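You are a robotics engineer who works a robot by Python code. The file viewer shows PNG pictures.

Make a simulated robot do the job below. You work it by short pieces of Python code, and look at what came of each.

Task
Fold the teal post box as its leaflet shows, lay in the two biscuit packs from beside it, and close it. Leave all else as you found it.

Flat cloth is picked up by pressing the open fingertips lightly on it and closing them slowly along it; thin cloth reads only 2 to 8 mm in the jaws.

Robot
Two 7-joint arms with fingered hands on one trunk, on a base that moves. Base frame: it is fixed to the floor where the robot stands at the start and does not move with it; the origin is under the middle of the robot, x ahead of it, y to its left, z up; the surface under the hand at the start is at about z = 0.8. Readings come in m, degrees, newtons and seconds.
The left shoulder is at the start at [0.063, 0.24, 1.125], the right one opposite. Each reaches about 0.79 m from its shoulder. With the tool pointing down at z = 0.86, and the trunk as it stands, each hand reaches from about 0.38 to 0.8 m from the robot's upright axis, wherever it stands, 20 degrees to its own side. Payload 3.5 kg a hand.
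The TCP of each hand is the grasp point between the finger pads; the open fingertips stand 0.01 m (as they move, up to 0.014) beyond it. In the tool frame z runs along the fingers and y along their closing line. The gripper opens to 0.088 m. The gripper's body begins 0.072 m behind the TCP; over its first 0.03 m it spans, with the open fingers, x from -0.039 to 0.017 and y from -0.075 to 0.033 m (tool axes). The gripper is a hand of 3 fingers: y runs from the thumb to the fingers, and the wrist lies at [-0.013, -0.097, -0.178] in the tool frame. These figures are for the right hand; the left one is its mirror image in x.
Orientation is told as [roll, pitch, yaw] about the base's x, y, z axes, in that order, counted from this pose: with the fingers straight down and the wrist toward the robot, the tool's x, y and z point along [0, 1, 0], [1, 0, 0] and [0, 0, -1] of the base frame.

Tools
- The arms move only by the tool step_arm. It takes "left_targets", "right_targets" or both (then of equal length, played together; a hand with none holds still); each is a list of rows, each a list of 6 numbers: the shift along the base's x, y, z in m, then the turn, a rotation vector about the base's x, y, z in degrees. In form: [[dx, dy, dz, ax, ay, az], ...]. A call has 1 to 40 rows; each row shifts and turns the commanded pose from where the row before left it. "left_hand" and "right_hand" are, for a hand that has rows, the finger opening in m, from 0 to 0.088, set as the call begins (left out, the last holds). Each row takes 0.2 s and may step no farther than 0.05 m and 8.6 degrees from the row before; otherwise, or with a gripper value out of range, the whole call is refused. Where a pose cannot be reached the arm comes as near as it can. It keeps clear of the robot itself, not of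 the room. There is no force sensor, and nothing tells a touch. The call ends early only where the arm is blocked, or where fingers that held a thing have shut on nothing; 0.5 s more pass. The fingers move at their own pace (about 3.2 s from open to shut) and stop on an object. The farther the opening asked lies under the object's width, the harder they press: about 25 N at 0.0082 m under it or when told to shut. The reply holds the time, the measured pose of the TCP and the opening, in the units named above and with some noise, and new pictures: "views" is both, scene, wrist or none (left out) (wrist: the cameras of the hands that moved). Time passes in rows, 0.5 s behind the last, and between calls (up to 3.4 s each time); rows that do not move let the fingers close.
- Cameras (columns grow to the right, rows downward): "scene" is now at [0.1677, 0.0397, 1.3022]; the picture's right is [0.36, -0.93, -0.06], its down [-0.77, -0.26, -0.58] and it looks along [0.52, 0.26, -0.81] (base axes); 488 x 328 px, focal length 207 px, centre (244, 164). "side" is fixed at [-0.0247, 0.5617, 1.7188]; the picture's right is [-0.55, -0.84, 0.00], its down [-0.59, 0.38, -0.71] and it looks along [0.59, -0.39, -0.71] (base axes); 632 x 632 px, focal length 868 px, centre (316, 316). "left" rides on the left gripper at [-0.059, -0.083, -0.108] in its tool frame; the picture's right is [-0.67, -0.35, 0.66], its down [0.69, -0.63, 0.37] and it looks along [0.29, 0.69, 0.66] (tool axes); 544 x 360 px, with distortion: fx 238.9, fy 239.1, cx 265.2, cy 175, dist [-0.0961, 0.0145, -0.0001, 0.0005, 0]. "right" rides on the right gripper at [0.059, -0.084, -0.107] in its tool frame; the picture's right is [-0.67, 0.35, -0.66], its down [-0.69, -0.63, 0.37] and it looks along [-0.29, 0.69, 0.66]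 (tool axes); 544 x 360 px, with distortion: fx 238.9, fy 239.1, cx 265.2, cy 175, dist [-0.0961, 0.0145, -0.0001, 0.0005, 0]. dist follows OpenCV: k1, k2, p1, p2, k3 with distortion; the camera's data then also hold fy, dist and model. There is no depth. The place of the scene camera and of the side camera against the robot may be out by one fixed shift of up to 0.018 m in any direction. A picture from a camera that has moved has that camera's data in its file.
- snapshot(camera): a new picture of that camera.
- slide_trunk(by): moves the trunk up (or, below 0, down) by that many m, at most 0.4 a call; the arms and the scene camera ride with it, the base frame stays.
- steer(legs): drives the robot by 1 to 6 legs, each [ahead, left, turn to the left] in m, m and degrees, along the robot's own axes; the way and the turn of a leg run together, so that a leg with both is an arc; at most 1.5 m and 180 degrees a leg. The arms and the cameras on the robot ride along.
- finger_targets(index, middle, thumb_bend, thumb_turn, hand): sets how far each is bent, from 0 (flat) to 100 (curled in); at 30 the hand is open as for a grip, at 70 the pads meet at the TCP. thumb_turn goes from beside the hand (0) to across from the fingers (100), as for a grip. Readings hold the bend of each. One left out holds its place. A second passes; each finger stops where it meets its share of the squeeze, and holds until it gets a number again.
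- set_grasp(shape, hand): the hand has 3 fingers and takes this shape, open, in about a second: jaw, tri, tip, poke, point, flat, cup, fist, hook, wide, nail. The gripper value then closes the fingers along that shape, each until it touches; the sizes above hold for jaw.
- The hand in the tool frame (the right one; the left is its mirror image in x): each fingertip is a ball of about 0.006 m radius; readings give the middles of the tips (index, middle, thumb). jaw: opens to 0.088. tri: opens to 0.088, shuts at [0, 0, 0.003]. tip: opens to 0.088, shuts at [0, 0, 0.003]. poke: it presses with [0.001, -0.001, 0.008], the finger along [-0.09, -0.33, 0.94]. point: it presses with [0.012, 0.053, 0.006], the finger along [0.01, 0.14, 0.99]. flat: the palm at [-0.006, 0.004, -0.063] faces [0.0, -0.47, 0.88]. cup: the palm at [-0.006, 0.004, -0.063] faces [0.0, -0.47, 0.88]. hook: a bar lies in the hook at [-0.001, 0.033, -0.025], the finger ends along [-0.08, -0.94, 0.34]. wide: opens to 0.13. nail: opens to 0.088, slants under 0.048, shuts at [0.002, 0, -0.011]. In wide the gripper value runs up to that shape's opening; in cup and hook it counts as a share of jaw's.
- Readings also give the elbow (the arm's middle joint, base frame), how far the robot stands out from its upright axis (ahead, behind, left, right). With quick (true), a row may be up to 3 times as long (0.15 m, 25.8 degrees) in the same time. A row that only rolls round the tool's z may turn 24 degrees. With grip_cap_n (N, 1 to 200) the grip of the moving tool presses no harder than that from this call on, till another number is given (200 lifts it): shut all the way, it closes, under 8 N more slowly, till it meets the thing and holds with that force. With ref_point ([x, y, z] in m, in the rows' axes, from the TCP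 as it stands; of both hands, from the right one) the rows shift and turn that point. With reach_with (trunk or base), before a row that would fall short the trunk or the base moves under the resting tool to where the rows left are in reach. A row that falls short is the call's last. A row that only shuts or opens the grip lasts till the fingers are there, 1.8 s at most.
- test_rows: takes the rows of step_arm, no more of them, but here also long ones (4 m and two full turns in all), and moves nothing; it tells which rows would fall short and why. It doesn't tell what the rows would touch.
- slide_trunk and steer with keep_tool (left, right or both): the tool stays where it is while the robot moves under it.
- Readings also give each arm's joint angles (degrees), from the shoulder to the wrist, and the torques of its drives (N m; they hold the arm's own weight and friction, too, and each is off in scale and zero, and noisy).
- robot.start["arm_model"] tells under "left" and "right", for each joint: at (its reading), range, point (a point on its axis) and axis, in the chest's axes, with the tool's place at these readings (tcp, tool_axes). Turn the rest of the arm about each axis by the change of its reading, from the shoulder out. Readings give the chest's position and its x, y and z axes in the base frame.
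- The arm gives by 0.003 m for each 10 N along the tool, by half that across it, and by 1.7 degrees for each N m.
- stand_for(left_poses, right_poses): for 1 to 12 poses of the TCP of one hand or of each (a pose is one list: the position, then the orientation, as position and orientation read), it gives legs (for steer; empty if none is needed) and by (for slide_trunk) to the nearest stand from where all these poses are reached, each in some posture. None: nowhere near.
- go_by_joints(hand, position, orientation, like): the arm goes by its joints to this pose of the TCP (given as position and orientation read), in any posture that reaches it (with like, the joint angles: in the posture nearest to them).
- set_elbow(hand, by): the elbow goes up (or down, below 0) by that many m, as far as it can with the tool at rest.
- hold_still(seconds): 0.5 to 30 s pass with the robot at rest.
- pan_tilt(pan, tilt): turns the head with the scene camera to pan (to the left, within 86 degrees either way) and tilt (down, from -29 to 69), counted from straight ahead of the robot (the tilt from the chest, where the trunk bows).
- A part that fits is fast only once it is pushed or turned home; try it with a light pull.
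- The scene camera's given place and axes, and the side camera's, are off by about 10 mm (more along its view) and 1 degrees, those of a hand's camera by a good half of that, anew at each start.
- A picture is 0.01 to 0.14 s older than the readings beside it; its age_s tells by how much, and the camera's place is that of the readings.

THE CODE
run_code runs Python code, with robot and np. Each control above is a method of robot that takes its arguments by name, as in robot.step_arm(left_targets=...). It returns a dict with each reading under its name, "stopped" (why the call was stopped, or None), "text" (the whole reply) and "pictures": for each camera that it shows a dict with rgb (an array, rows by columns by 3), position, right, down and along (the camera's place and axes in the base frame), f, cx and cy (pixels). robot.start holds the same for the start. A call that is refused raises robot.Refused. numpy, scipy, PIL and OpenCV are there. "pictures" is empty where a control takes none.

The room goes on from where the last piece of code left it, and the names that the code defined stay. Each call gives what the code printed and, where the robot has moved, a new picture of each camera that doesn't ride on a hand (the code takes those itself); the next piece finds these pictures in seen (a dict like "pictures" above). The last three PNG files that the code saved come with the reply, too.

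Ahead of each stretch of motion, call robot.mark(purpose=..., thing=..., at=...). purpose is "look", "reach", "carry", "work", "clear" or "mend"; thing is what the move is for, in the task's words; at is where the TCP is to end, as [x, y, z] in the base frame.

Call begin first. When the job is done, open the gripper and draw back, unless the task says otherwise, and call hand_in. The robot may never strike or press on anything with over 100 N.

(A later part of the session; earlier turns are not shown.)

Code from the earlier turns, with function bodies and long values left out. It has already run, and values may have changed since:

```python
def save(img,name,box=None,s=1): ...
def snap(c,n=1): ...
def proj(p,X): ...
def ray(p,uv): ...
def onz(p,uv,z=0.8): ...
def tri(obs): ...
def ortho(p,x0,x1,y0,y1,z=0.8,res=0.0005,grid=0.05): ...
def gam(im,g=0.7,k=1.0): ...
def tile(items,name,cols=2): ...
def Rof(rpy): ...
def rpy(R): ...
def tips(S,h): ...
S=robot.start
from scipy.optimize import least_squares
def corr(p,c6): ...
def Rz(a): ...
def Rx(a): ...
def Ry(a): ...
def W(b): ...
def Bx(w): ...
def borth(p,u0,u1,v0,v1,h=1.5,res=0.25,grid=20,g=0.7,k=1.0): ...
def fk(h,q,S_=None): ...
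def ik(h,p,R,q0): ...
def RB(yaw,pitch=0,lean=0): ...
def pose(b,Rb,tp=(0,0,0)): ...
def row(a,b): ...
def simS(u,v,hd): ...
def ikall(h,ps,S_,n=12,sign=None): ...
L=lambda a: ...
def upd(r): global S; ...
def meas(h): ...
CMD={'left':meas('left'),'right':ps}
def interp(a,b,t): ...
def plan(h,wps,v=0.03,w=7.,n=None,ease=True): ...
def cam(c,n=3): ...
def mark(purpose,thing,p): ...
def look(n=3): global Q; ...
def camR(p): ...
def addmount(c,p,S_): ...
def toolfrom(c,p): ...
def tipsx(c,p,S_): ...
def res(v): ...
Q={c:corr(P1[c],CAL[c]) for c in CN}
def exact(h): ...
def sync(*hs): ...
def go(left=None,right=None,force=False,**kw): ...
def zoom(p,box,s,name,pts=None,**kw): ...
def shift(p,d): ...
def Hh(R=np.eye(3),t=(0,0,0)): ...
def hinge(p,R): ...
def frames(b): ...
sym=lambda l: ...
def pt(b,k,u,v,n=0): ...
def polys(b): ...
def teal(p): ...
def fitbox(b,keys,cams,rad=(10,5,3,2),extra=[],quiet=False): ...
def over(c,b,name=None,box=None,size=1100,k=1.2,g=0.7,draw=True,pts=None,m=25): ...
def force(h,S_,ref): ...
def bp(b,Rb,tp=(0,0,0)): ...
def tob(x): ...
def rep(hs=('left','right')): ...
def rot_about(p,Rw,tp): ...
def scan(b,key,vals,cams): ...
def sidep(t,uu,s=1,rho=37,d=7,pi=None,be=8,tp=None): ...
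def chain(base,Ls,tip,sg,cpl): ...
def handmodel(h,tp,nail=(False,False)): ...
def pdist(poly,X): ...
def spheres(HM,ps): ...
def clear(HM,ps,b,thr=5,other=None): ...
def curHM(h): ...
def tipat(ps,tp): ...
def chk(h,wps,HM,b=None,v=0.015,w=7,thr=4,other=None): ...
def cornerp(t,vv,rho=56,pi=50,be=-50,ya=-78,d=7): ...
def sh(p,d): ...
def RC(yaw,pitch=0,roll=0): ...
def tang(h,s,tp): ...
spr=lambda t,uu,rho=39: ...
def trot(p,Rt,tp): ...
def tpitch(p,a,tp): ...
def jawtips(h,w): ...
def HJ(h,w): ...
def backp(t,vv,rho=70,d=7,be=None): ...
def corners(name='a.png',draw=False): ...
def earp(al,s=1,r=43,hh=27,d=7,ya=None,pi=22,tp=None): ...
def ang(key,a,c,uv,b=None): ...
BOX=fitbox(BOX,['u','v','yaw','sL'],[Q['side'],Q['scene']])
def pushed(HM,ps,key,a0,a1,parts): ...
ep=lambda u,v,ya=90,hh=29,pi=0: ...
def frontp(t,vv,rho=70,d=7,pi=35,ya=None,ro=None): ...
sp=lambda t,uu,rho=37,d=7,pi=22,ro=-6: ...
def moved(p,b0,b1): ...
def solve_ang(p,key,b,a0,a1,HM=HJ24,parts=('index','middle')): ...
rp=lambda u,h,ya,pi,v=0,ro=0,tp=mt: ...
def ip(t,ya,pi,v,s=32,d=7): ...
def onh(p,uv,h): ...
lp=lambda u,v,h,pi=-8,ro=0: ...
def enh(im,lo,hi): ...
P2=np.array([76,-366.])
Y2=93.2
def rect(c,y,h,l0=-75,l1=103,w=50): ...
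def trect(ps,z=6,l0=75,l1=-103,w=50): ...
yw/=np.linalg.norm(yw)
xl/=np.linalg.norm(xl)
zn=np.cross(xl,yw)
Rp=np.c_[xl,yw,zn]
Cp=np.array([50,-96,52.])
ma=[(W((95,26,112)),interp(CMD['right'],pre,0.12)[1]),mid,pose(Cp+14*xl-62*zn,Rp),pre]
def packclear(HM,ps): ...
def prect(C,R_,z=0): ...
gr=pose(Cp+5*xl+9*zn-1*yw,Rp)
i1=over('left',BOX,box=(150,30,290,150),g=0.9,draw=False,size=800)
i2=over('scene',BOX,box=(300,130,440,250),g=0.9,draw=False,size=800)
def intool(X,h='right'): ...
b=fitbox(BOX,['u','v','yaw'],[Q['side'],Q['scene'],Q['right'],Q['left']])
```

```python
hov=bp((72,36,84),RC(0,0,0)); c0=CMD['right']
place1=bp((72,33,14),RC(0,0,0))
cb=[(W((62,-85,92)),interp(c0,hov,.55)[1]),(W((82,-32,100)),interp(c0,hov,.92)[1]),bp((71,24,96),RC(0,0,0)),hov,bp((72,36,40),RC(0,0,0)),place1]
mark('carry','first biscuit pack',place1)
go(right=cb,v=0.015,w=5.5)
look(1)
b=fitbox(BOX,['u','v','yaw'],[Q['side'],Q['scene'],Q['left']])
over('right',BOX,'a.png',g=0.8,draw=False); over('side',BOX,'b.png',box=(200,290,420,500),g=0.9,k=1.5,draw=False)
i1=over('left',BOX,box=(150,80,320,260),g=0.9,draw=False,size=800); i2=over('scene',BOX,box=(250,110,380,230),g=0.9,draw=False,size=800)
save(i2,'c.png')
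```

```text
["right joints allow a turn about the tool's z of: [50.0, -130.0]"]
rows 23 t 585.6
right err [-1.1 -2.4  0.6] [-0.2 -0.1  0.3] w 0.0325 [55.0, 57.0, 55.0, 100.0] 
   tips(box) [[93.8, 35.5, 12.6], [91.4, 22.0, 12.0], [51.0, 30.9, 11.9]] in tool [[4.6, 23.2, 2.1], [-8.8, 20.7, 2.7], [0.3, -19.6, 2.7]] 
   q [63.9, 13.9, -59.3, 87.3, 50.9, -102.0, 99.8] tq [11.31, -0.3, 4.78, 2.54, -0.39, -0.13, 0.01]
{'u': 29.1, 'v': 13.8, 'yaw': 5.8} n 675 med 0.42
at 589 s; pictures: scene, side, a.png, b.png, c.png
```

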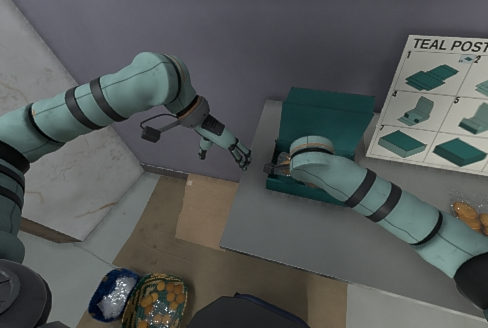

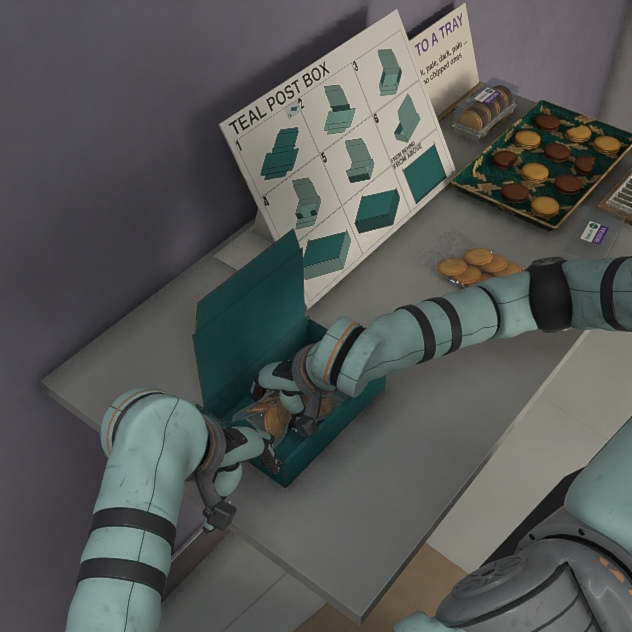

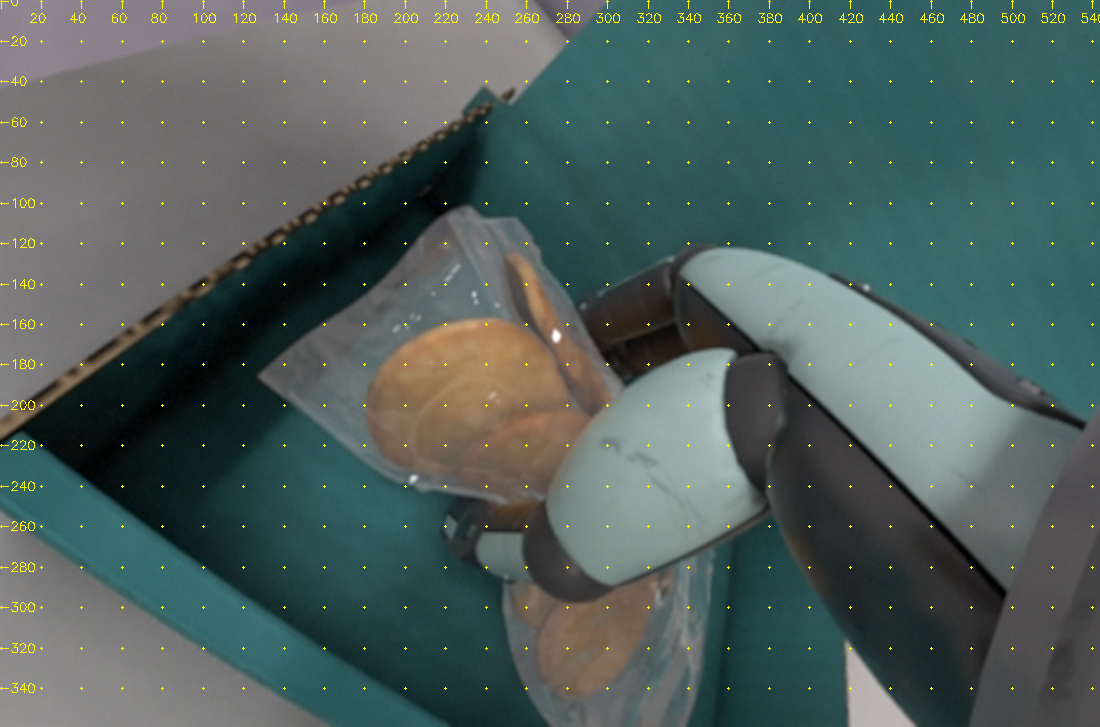

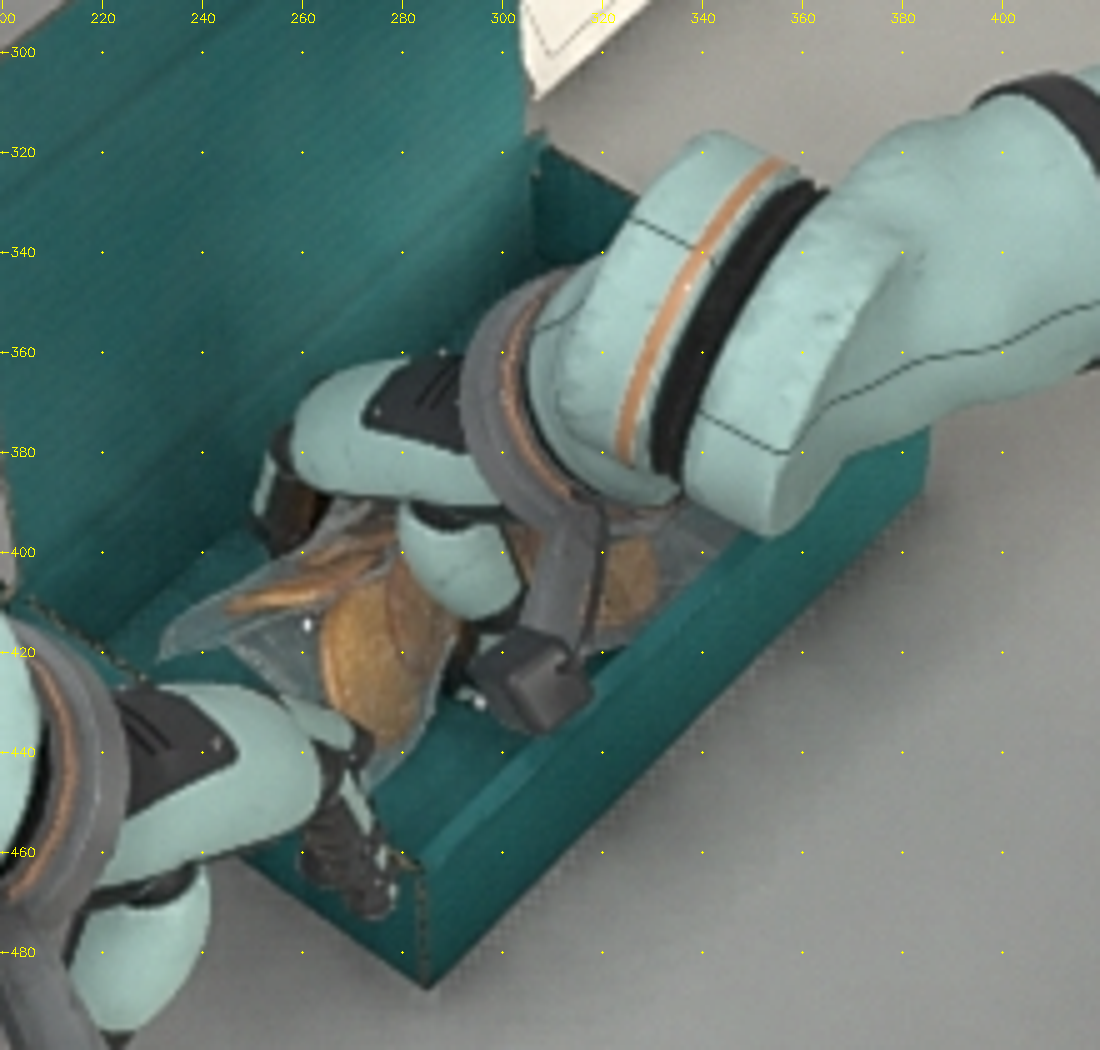

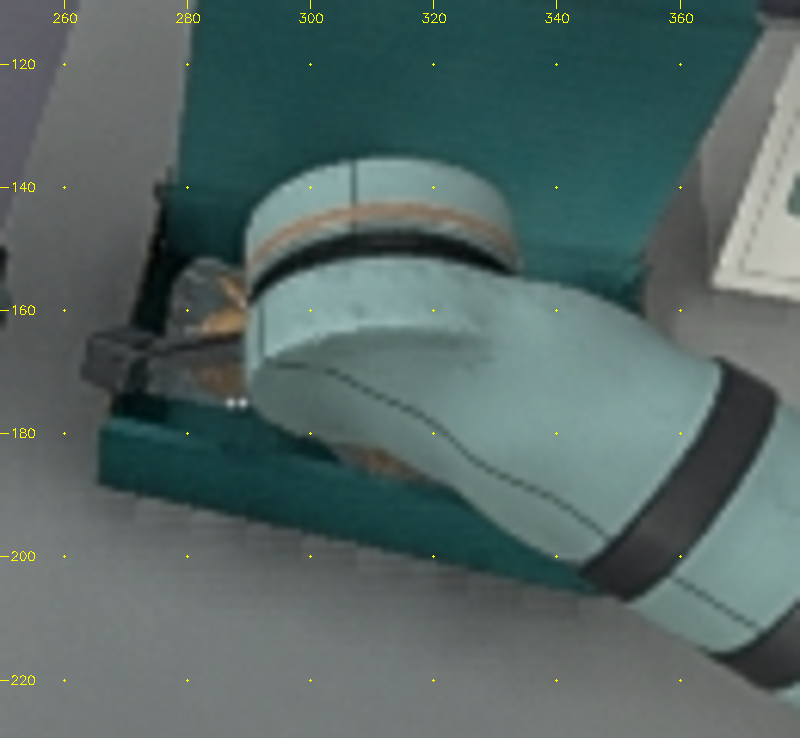

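```python
mark('clear','first biscuit pack',bp((68,25,80),RC(0,0,0)))
go(right=[bp((71.5,33,13),RC(0,0,0))],rh=0.097,nmin=11,ease=False)
look(1)
over('right',BOX,'a.png',g=0.8,draw=False); over('side',BOX,'b.png',box=(200,290,420,500),g=0.9,k=1.5,draw=False)
```

```text
["right joints allow a turn about the tool's z of: [50.0, -120.0]"]
rows 11 t 592.6
right err [-0.2 -0.8  0.2] [-0.1 -0.1  0.3] w 0.0962 [28.0, 27.0, 19.0, 97.0] 
   tips(box) [[124.3, 37.6, 14.0], [125.4, 22.7, 12.4], [16.6, 32.3, 14.8]] in tool [[5.1, 53.1, -0.7], [-9.8, 54.1, 0.9], [0.4, -54.7, -1.7]] 
   q [63.9, 13.8, -59.4, 87.1, 50.7, -101.7, 99.7] tq [11.79, -0.38, 4.33, 2.65, -0.33, -0.05, 0.02]
at 596 s; pictures: scene, side, a.png, b.png
```

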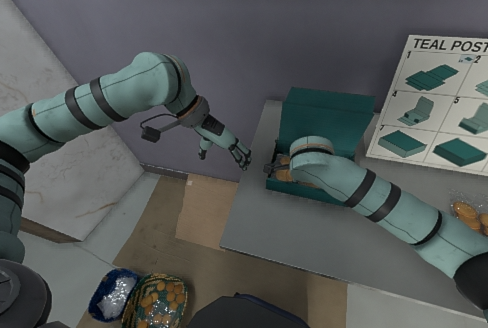

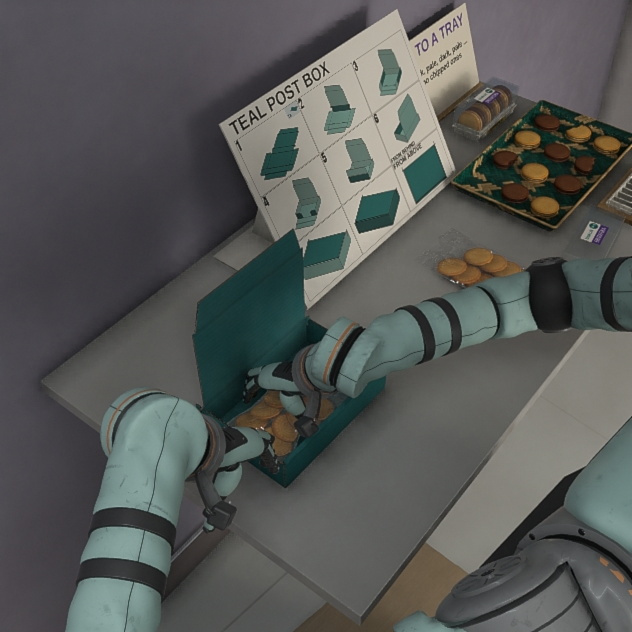

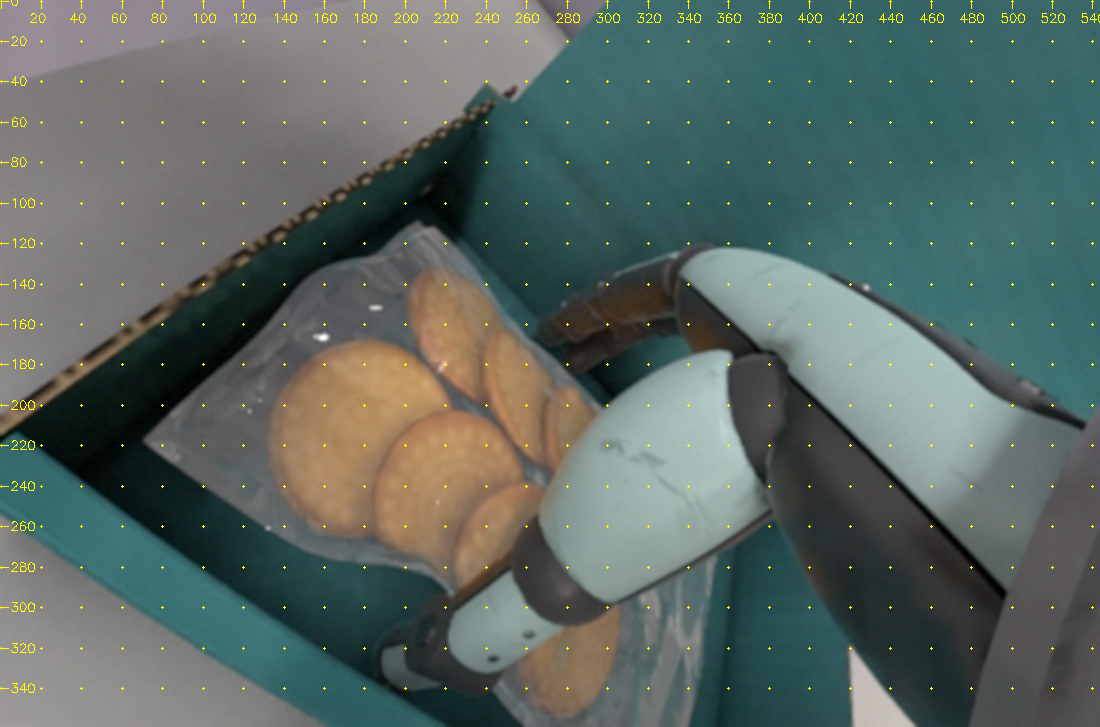

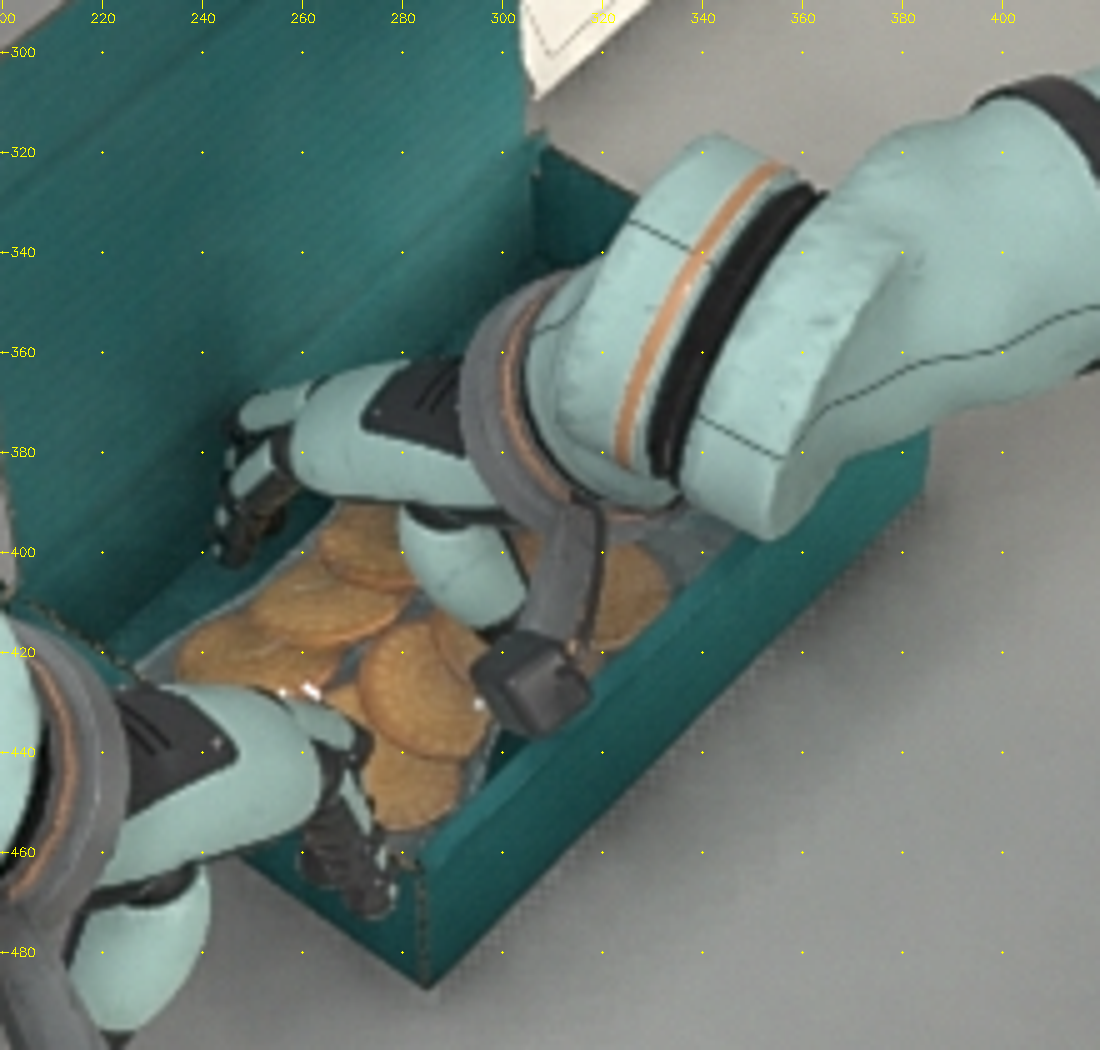

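```python
def fitdisc(obs,c0,r=23.):
    def f(v):
        n=np.array([v[3],v[4],1.]); n/=np.linalg.norm(n); a=np.cross(n,[0,1,0]); a/=np.linalg.norm(a); b_=np.cross(n,a)
        t=np.linspace(0,2*np.pi,720); X=v[:3]+r*(np.outer(np.cos(t),a)+np.outer(np.sin(t),b_)); out=[]
        for p,uvs in obs:
            q=proj(p,W(X)); out+=[np.linalg.norm(q-uv,axis=1).min() for uv in uvs]
        return np.array(out)
    s=least_squares(f,[*c0,0,0],diff_step=None,x_scale=[1,1,1,.05,.05]); n=np.array([s.x[3],s.x[4],1]); n/=np.linalg.norm(n)
    print('centre',np.round(tob(W(s.x[:3])),1),'tilt',round(np.degrees(np.arccos(n[2]))),'top',round(s.x[2]+r*np.hypot(n[0],n[1]),1),'res',np.round(s.fun.mean(),2))
fitdisc([(Q['side'],[(271.5,426),(276,417),(284,414),(274,435),(287,442),(296,437)]),(Q['right'],[(184,245),(193,219),(222,203),(248,213),(258,232),(190,268)])],(75,65,18))
```

```text
centre [50.6 38.5 17.5] tilt 2 top 18.4 res 0.98
at 596 s; pictures: none, as the robot has not moved
```

```python
pat=lambda h,v=-8,u=71: bp((u,v,h),RC(82,0,-4))
pw=[bp((70,31,40),RC(2,0,0)),bp((68,20,50),RC(25,0,-1)),bp((69,0,48),RC(65,0,-3)),pat(38),pat(20)]
chk('right',pw,HJ('right',97),BOX)
mark('work','first biscuit pack (pat it flat)',pw[-1])
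go(right=pw,v=0.012,w=7.5,pad=2)
pPat=cam('right',1)
up2=pose((*P2,42),RC(Y2,0,0))
pb=[pat(55),bp((66,-40,84),RC(84,0,-3)),pose((85,-200,88),RC(91,0,0)),pose((77,-345,70),RC(Y2,0,0)),up2]
chk('right',pb,HJ('right',114),BOX)
mark('reach','second biscuit pack',pose((*P2,6),RC(Y2,0,0)))
go(right=pb,rh=0.114,v=0.028)
look(2)
b=fitbox(BOX,['u','v','yaw'],[Q['side'],Q['scene'],Q['left']])
zoom(Q['right'],(0,0,544,360),2.2,'a.png',pts=proj(Q['right'],W(rect(P2,Y2,6))),k=1.2,g=1)
over('side',BOX,'b.png',box=(200,290,420,500),g=0.9,k=1.5,draw=False); over('scene',BOX,'c.png',box=(255,130,365,215),g=0.9,draw=False)
```

```text
right 1 / 18 ['index11/back+ 4', 'middle11/back+ 2']
  right 2 / 18 ['middle11/back+ 2', 'middle10/lid+ 3']
  right 3 / 18 ['middle13/back+ 3', 'middle11/lid+ 3']
  right 4 / 18 ['middle11/lid+ 3']
  right 5 / 18 ['middle11/lid+ 4']
["right joints allow a turn about the tool's z of: [140.0, -70.0]"]
rows 18 t 600.8
right err [-1.  -0.9  0.4] [-0.1 -0.1  0.2] w 0.0962 [28.0, 27.0, 19.0, 97.0] 
   tips(box) [[72.0, 44.5, 20.7], [86.9, 43.4, 20.1], [62.0, -63.0, 22.1]] in tool [[5.1, 53.1, -0.7], [-9.8, 54.1, 0.9], [0.4, -54.7, -1.7]] 
   q [65.9, 27.9, -54.8, 79.1, 98.3, -70.6, -18.1] tq [12.59, 3.3, 4.38, 2.5, 0.06, 0.27, 0.01]
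["right joints allow a turn about the tool's z of: [170.0, -180.0]"]
rows 19 t 607.4
right err [ 0.1 -1.5  0.4] [ 0.3 -0.   0.1] w 0.1143 [21.0, 22.0, 0.0, 100.0] 
   tips(box) [[5.9, -320.4, 49.1], [19.3, -321.3, 47.7], [5.4, -447.1, 47.8]] in tool [[4.7, 63.4, -6.4], [-8.7, 63.1, -5.0], [-0.3, -63.2, -5.7]] 
   q [47.2, 65.9, -36.2, 73.2, 141.6, -99.2, -55.7] tq [9.73, 8.69, 5.08, 1.12, 0.43, 0.09, 0.01]
{'u': 29.2, 'v': 14.1, 'yaw': 5.7} n 787 med 0.39
at 613 s; pictures: scene, side, a.png, b.png, c.png
```

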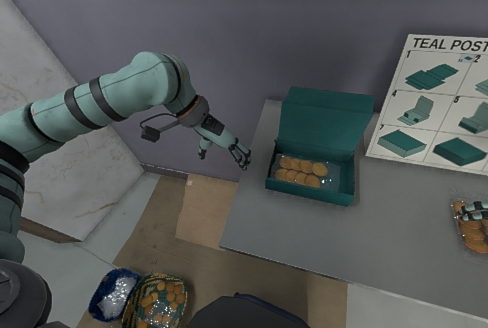

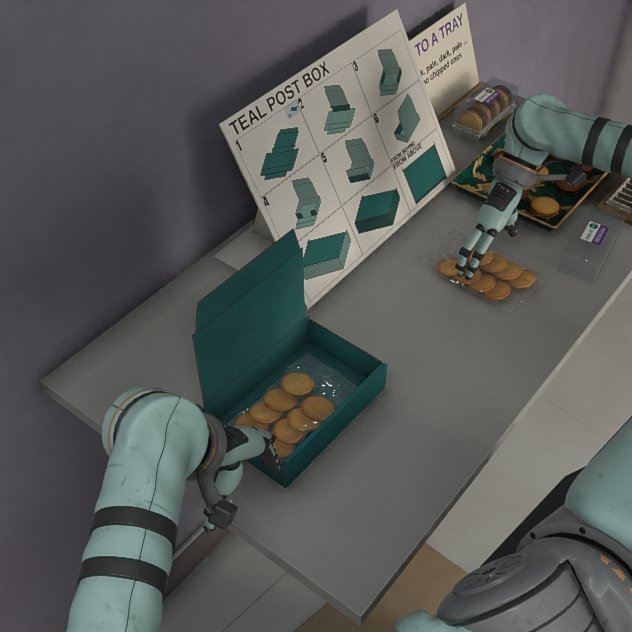

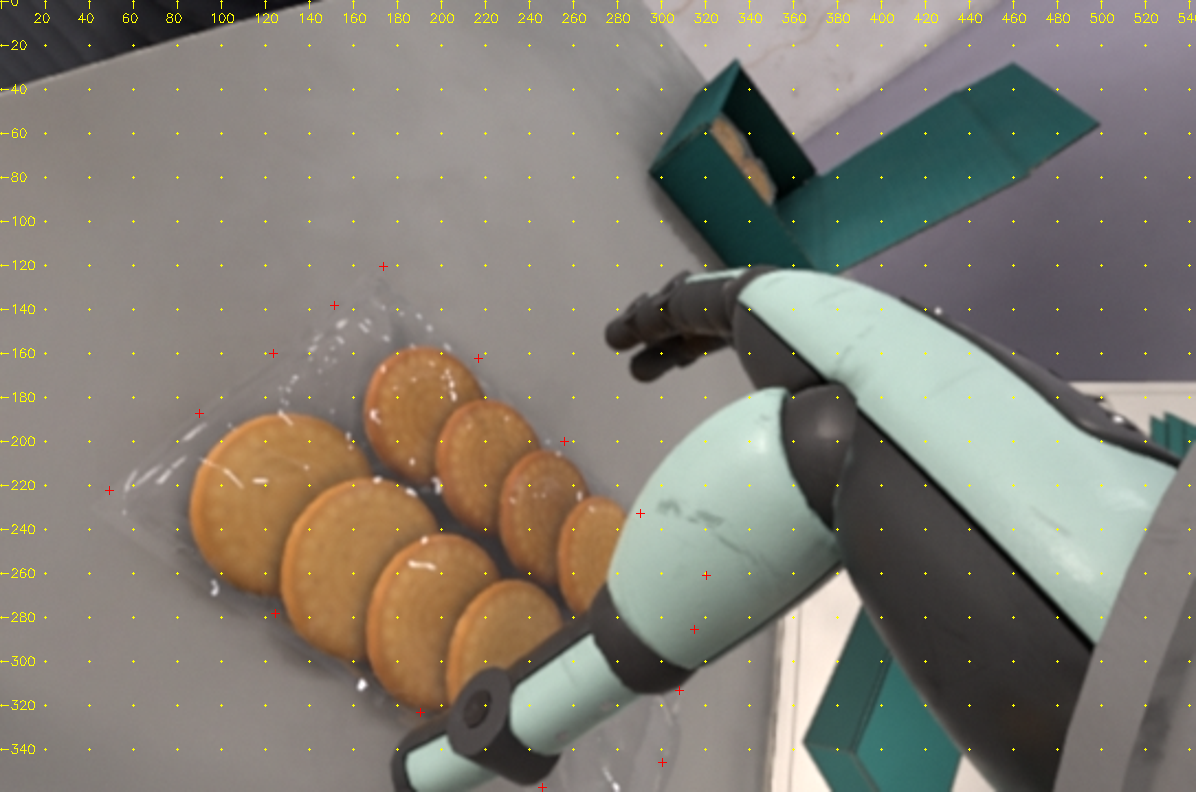

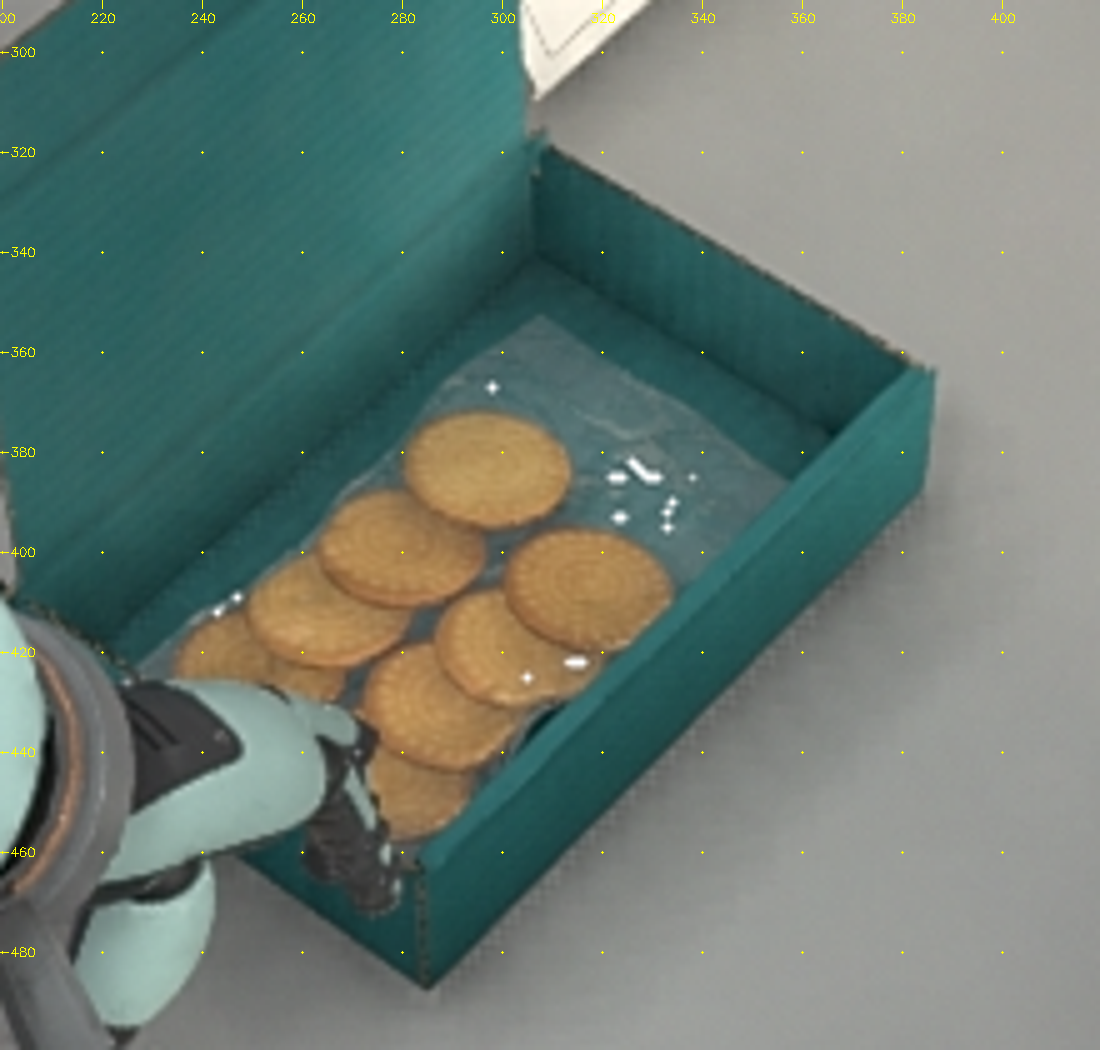

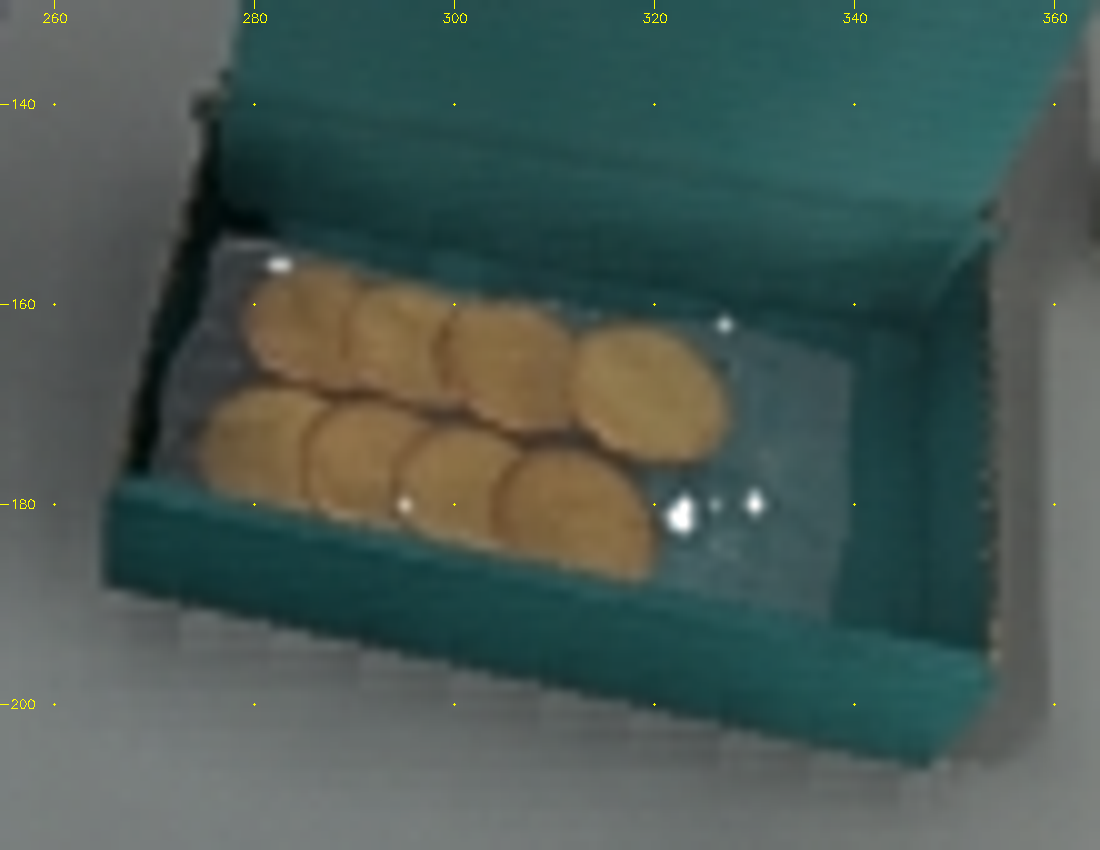

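```python
for a,c in [((297,383.3),(319.6,169)),((317,407.3),(312,181.2)),((279.8,399),(306.4,166.3))]:
    print(np.round(tob(tri([(Q['side'],a),(Q['scene'],c)])[0]),1))
g2=pose((P2[0]+3,P2[1],6.0),RC(Y2,0,0))
go(right=[g2],v=0.012,quiet=True); tq0=S['right_joint torques']
go(right=[shift(g2,(0,0,1.8))],rh=0.040,nmin=7,pad=8,ease=False,grip_cap_n=8); print(force('right',S,tq0))
look(1)
zoom(Q['right'],(0,0,544,360),2.2,'a.png',k=1.2,g=1)
tile([(Q['side'],(400,200,560,330),5,dict(k=1.5,g=1.0)),(Q['scene'],(420,170,488,275),6,dict(k=1.5,g=1.0)),(Q['left'],(160,10,260,100),7,dict(k=1.,g=1.0))],'b.png')
```

```text
[ 91.6 -28.8   8.6]
[ 42.7 -11.5  13.6]
[91.3  7.4  9.8]
["right joints allow a turn about the tool's z of: [170.0, -170.0]"]
["right joints allow a turn about the tool's z of: [170.0, -170.0]"]
rows 7 t 621.3
right err [-0.5 -1.4  1.9] [0.4 0.1 0.1] w 0.027 [61.0, 60.0, 55.0, 100.0] 
   tips(box) [[5.9, -367.8, 6.5], [21.3, -368.1, 7.4], [8.9, -407.8, 7.0]] in tool [[5.1, 16.0, 3.3], [-10.3, 16.4, 2.4], [0.3, -23.8, 2.5]] 
   q [45.9, 62.1, -36.3, 68.9, 138.5, -97.7, -59.7] tq [9.05, 8.59, 4.08, 0.79, -0.09, -0.22, 0.0]
[-1.3304 -0.0132  3.8267]
at 624 s; pictures: scene, side, a.png, b.png
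```

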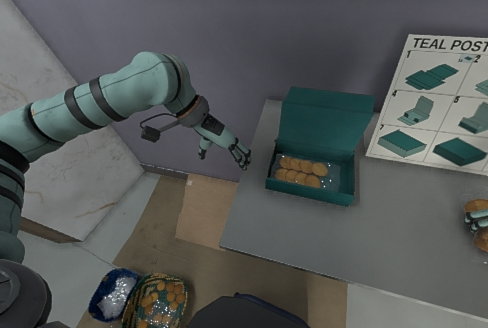

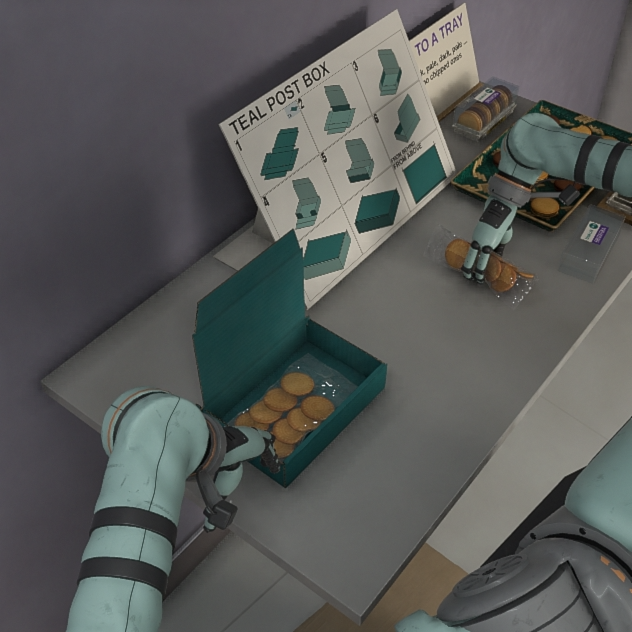

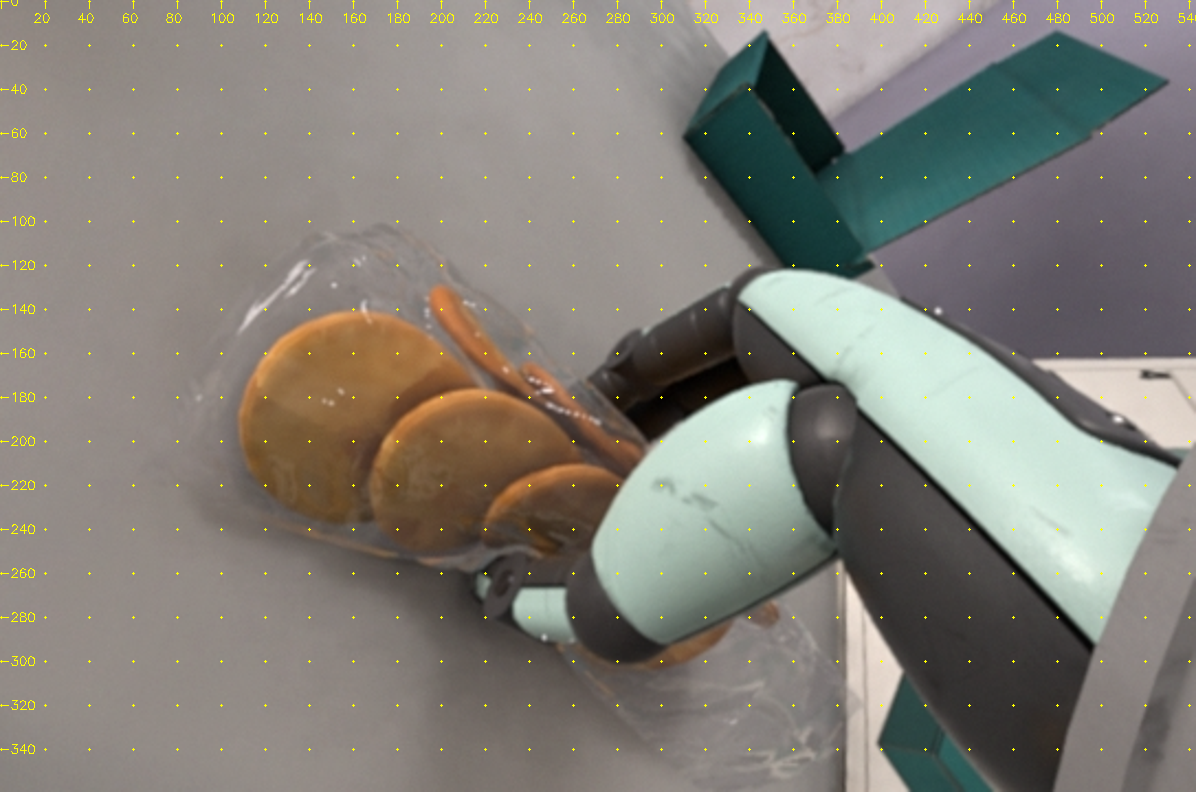

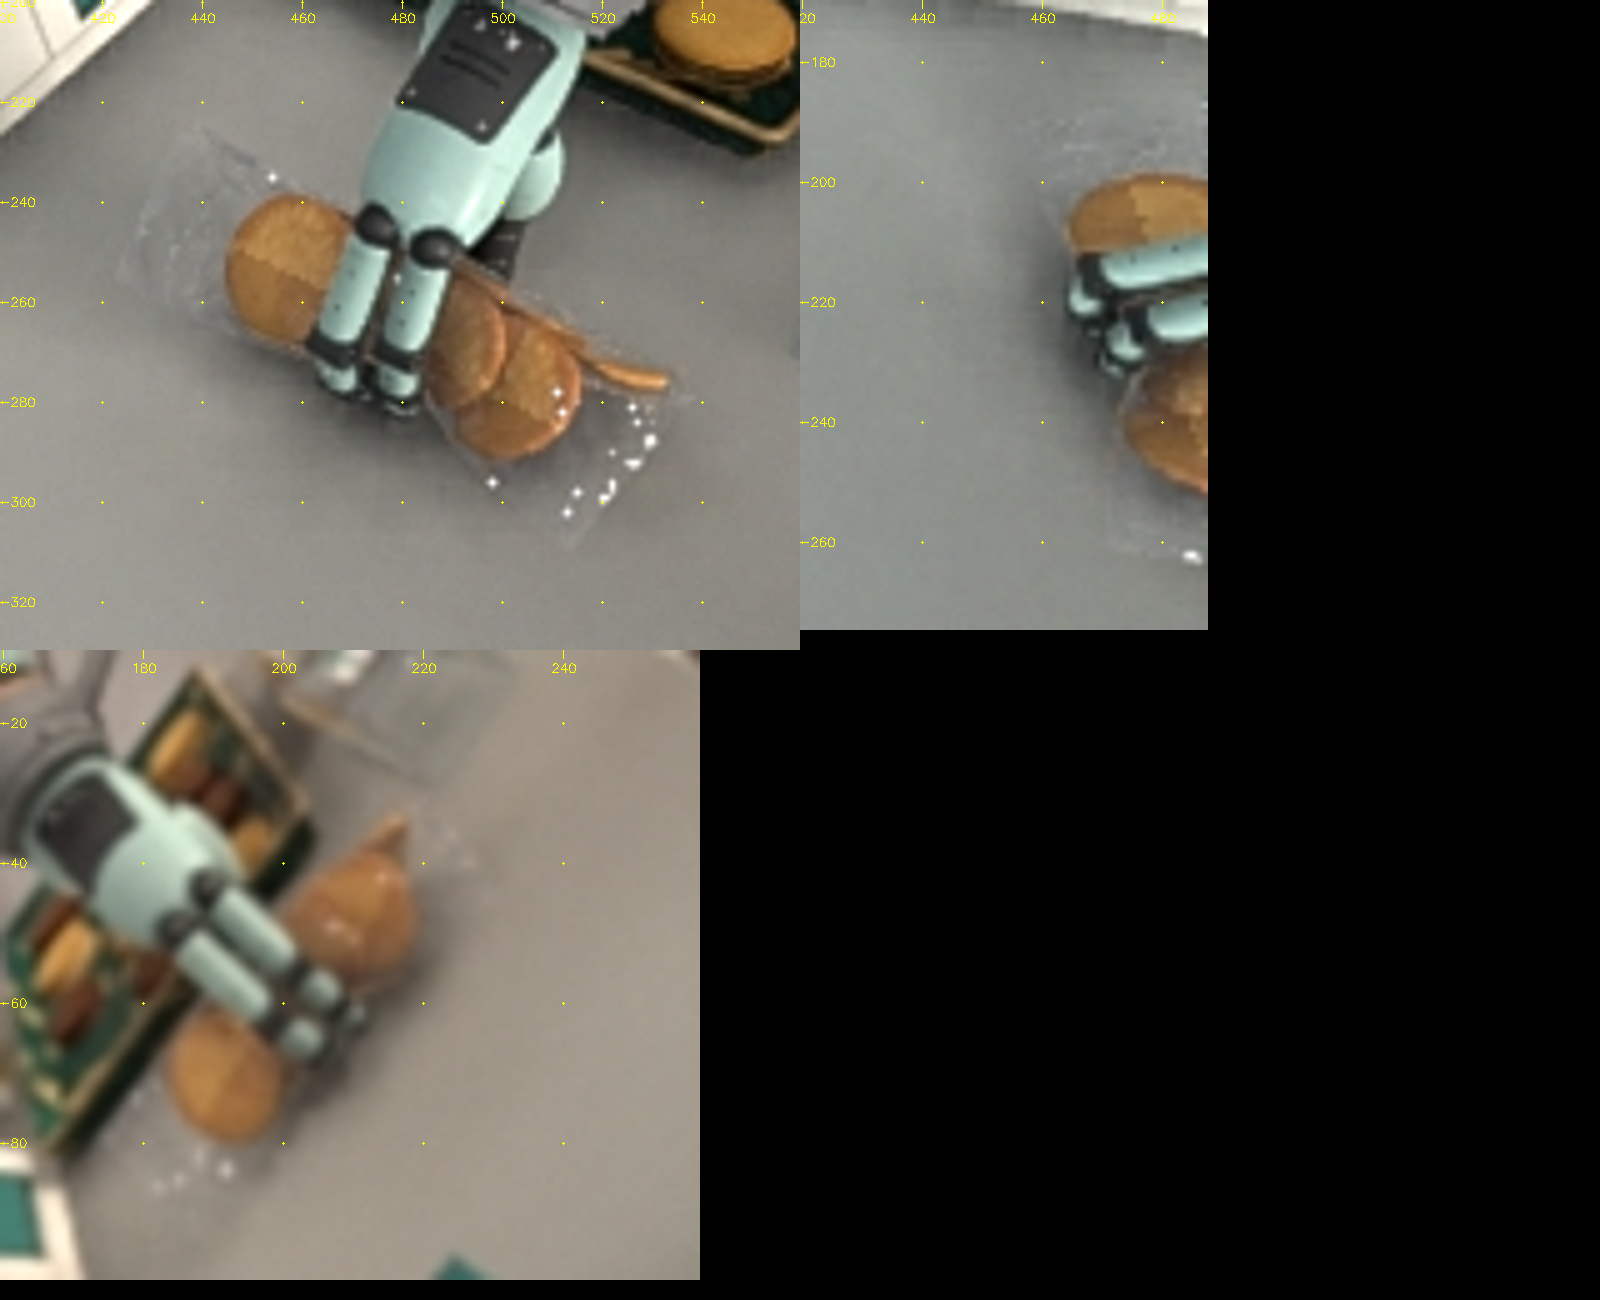

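```python
def orange(p):
    a=p['rgb'].astype(float); return (a[...,0]>1.7*a[...,2])&(a[...,0]>70)
m0=orange(Q['right'])
hov=bp((73,11,84),RC(0,0,0)); place2=bp((73,10,28),RC(0,0,0))
cc=[pose((72,-300,50),RC(82,0,0)),pose((62,-215,76),RC(64,0,0)),pose((64,-125,90),RC(38,0,0)),pose((87,-35,92),RC(13,0,0)),bp((72,2,90),RC(0,0,0)),hov,bp((73,11,50),RC(0,0,0)),place2]
mark('carry','second biscuit pack',place2)
go(right=[shift(g2,(0,3,26))],rh=0.031,v=0.006,quiet=True)
p=snap('right'); m1=orange(p); iou=(m0&m1).sum()/(m0|m1).sum(); print(iou,S['right_width'],S['right_fingertips'])
save(p['rgb'],'c.png',s=1.6)
if iou>0.72:
    go(right=cc,v=0.02,w=6)
look(1)
over('right',BOX,'a.png',g=0.8,draw=False); over('side',BOX,'b.png',box=(200,290,420,500),g=0.9,k=1.5,draw=False)
```

```text
["right joints allow a turn about the tool's z of: [170.0, -180.0]"]
0.817953454008127 0.0287 [[0.0049, 0.0216, 0.0027], [-0.0101, 0.0208, 0.0038], [0.0006, -0.0222, 0.0028]]
["right joints allow a turn about the tool's z of: [70.0, -130.0]"]
rows 28 t 635.1
right err [ 1.1 -1.2  2.2] [-0.4 -0.2 -0.1] w 0.0284 [56.0, 56.0, 58.0, 100.0] 
   tips(box) [[95.5, 12.7, 26.6], [94.8, -1.5, 26.5], [51.8, 9.3, 27.3]] in tool [[4.1, 21.5, 3.6], [-10.1, 20.8, 3.8], [0.6, -22.2, 2.8]] 
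   q [70.3, 21.4, -65.8, 91.8, 58.3, -99.9, 105.3] tq [12.02, 1.67, 5.15, 2.23, -0.32, -0.15, 0.01]
at 638 s; pictures: scene, side, c.png, a.png, b.png
```

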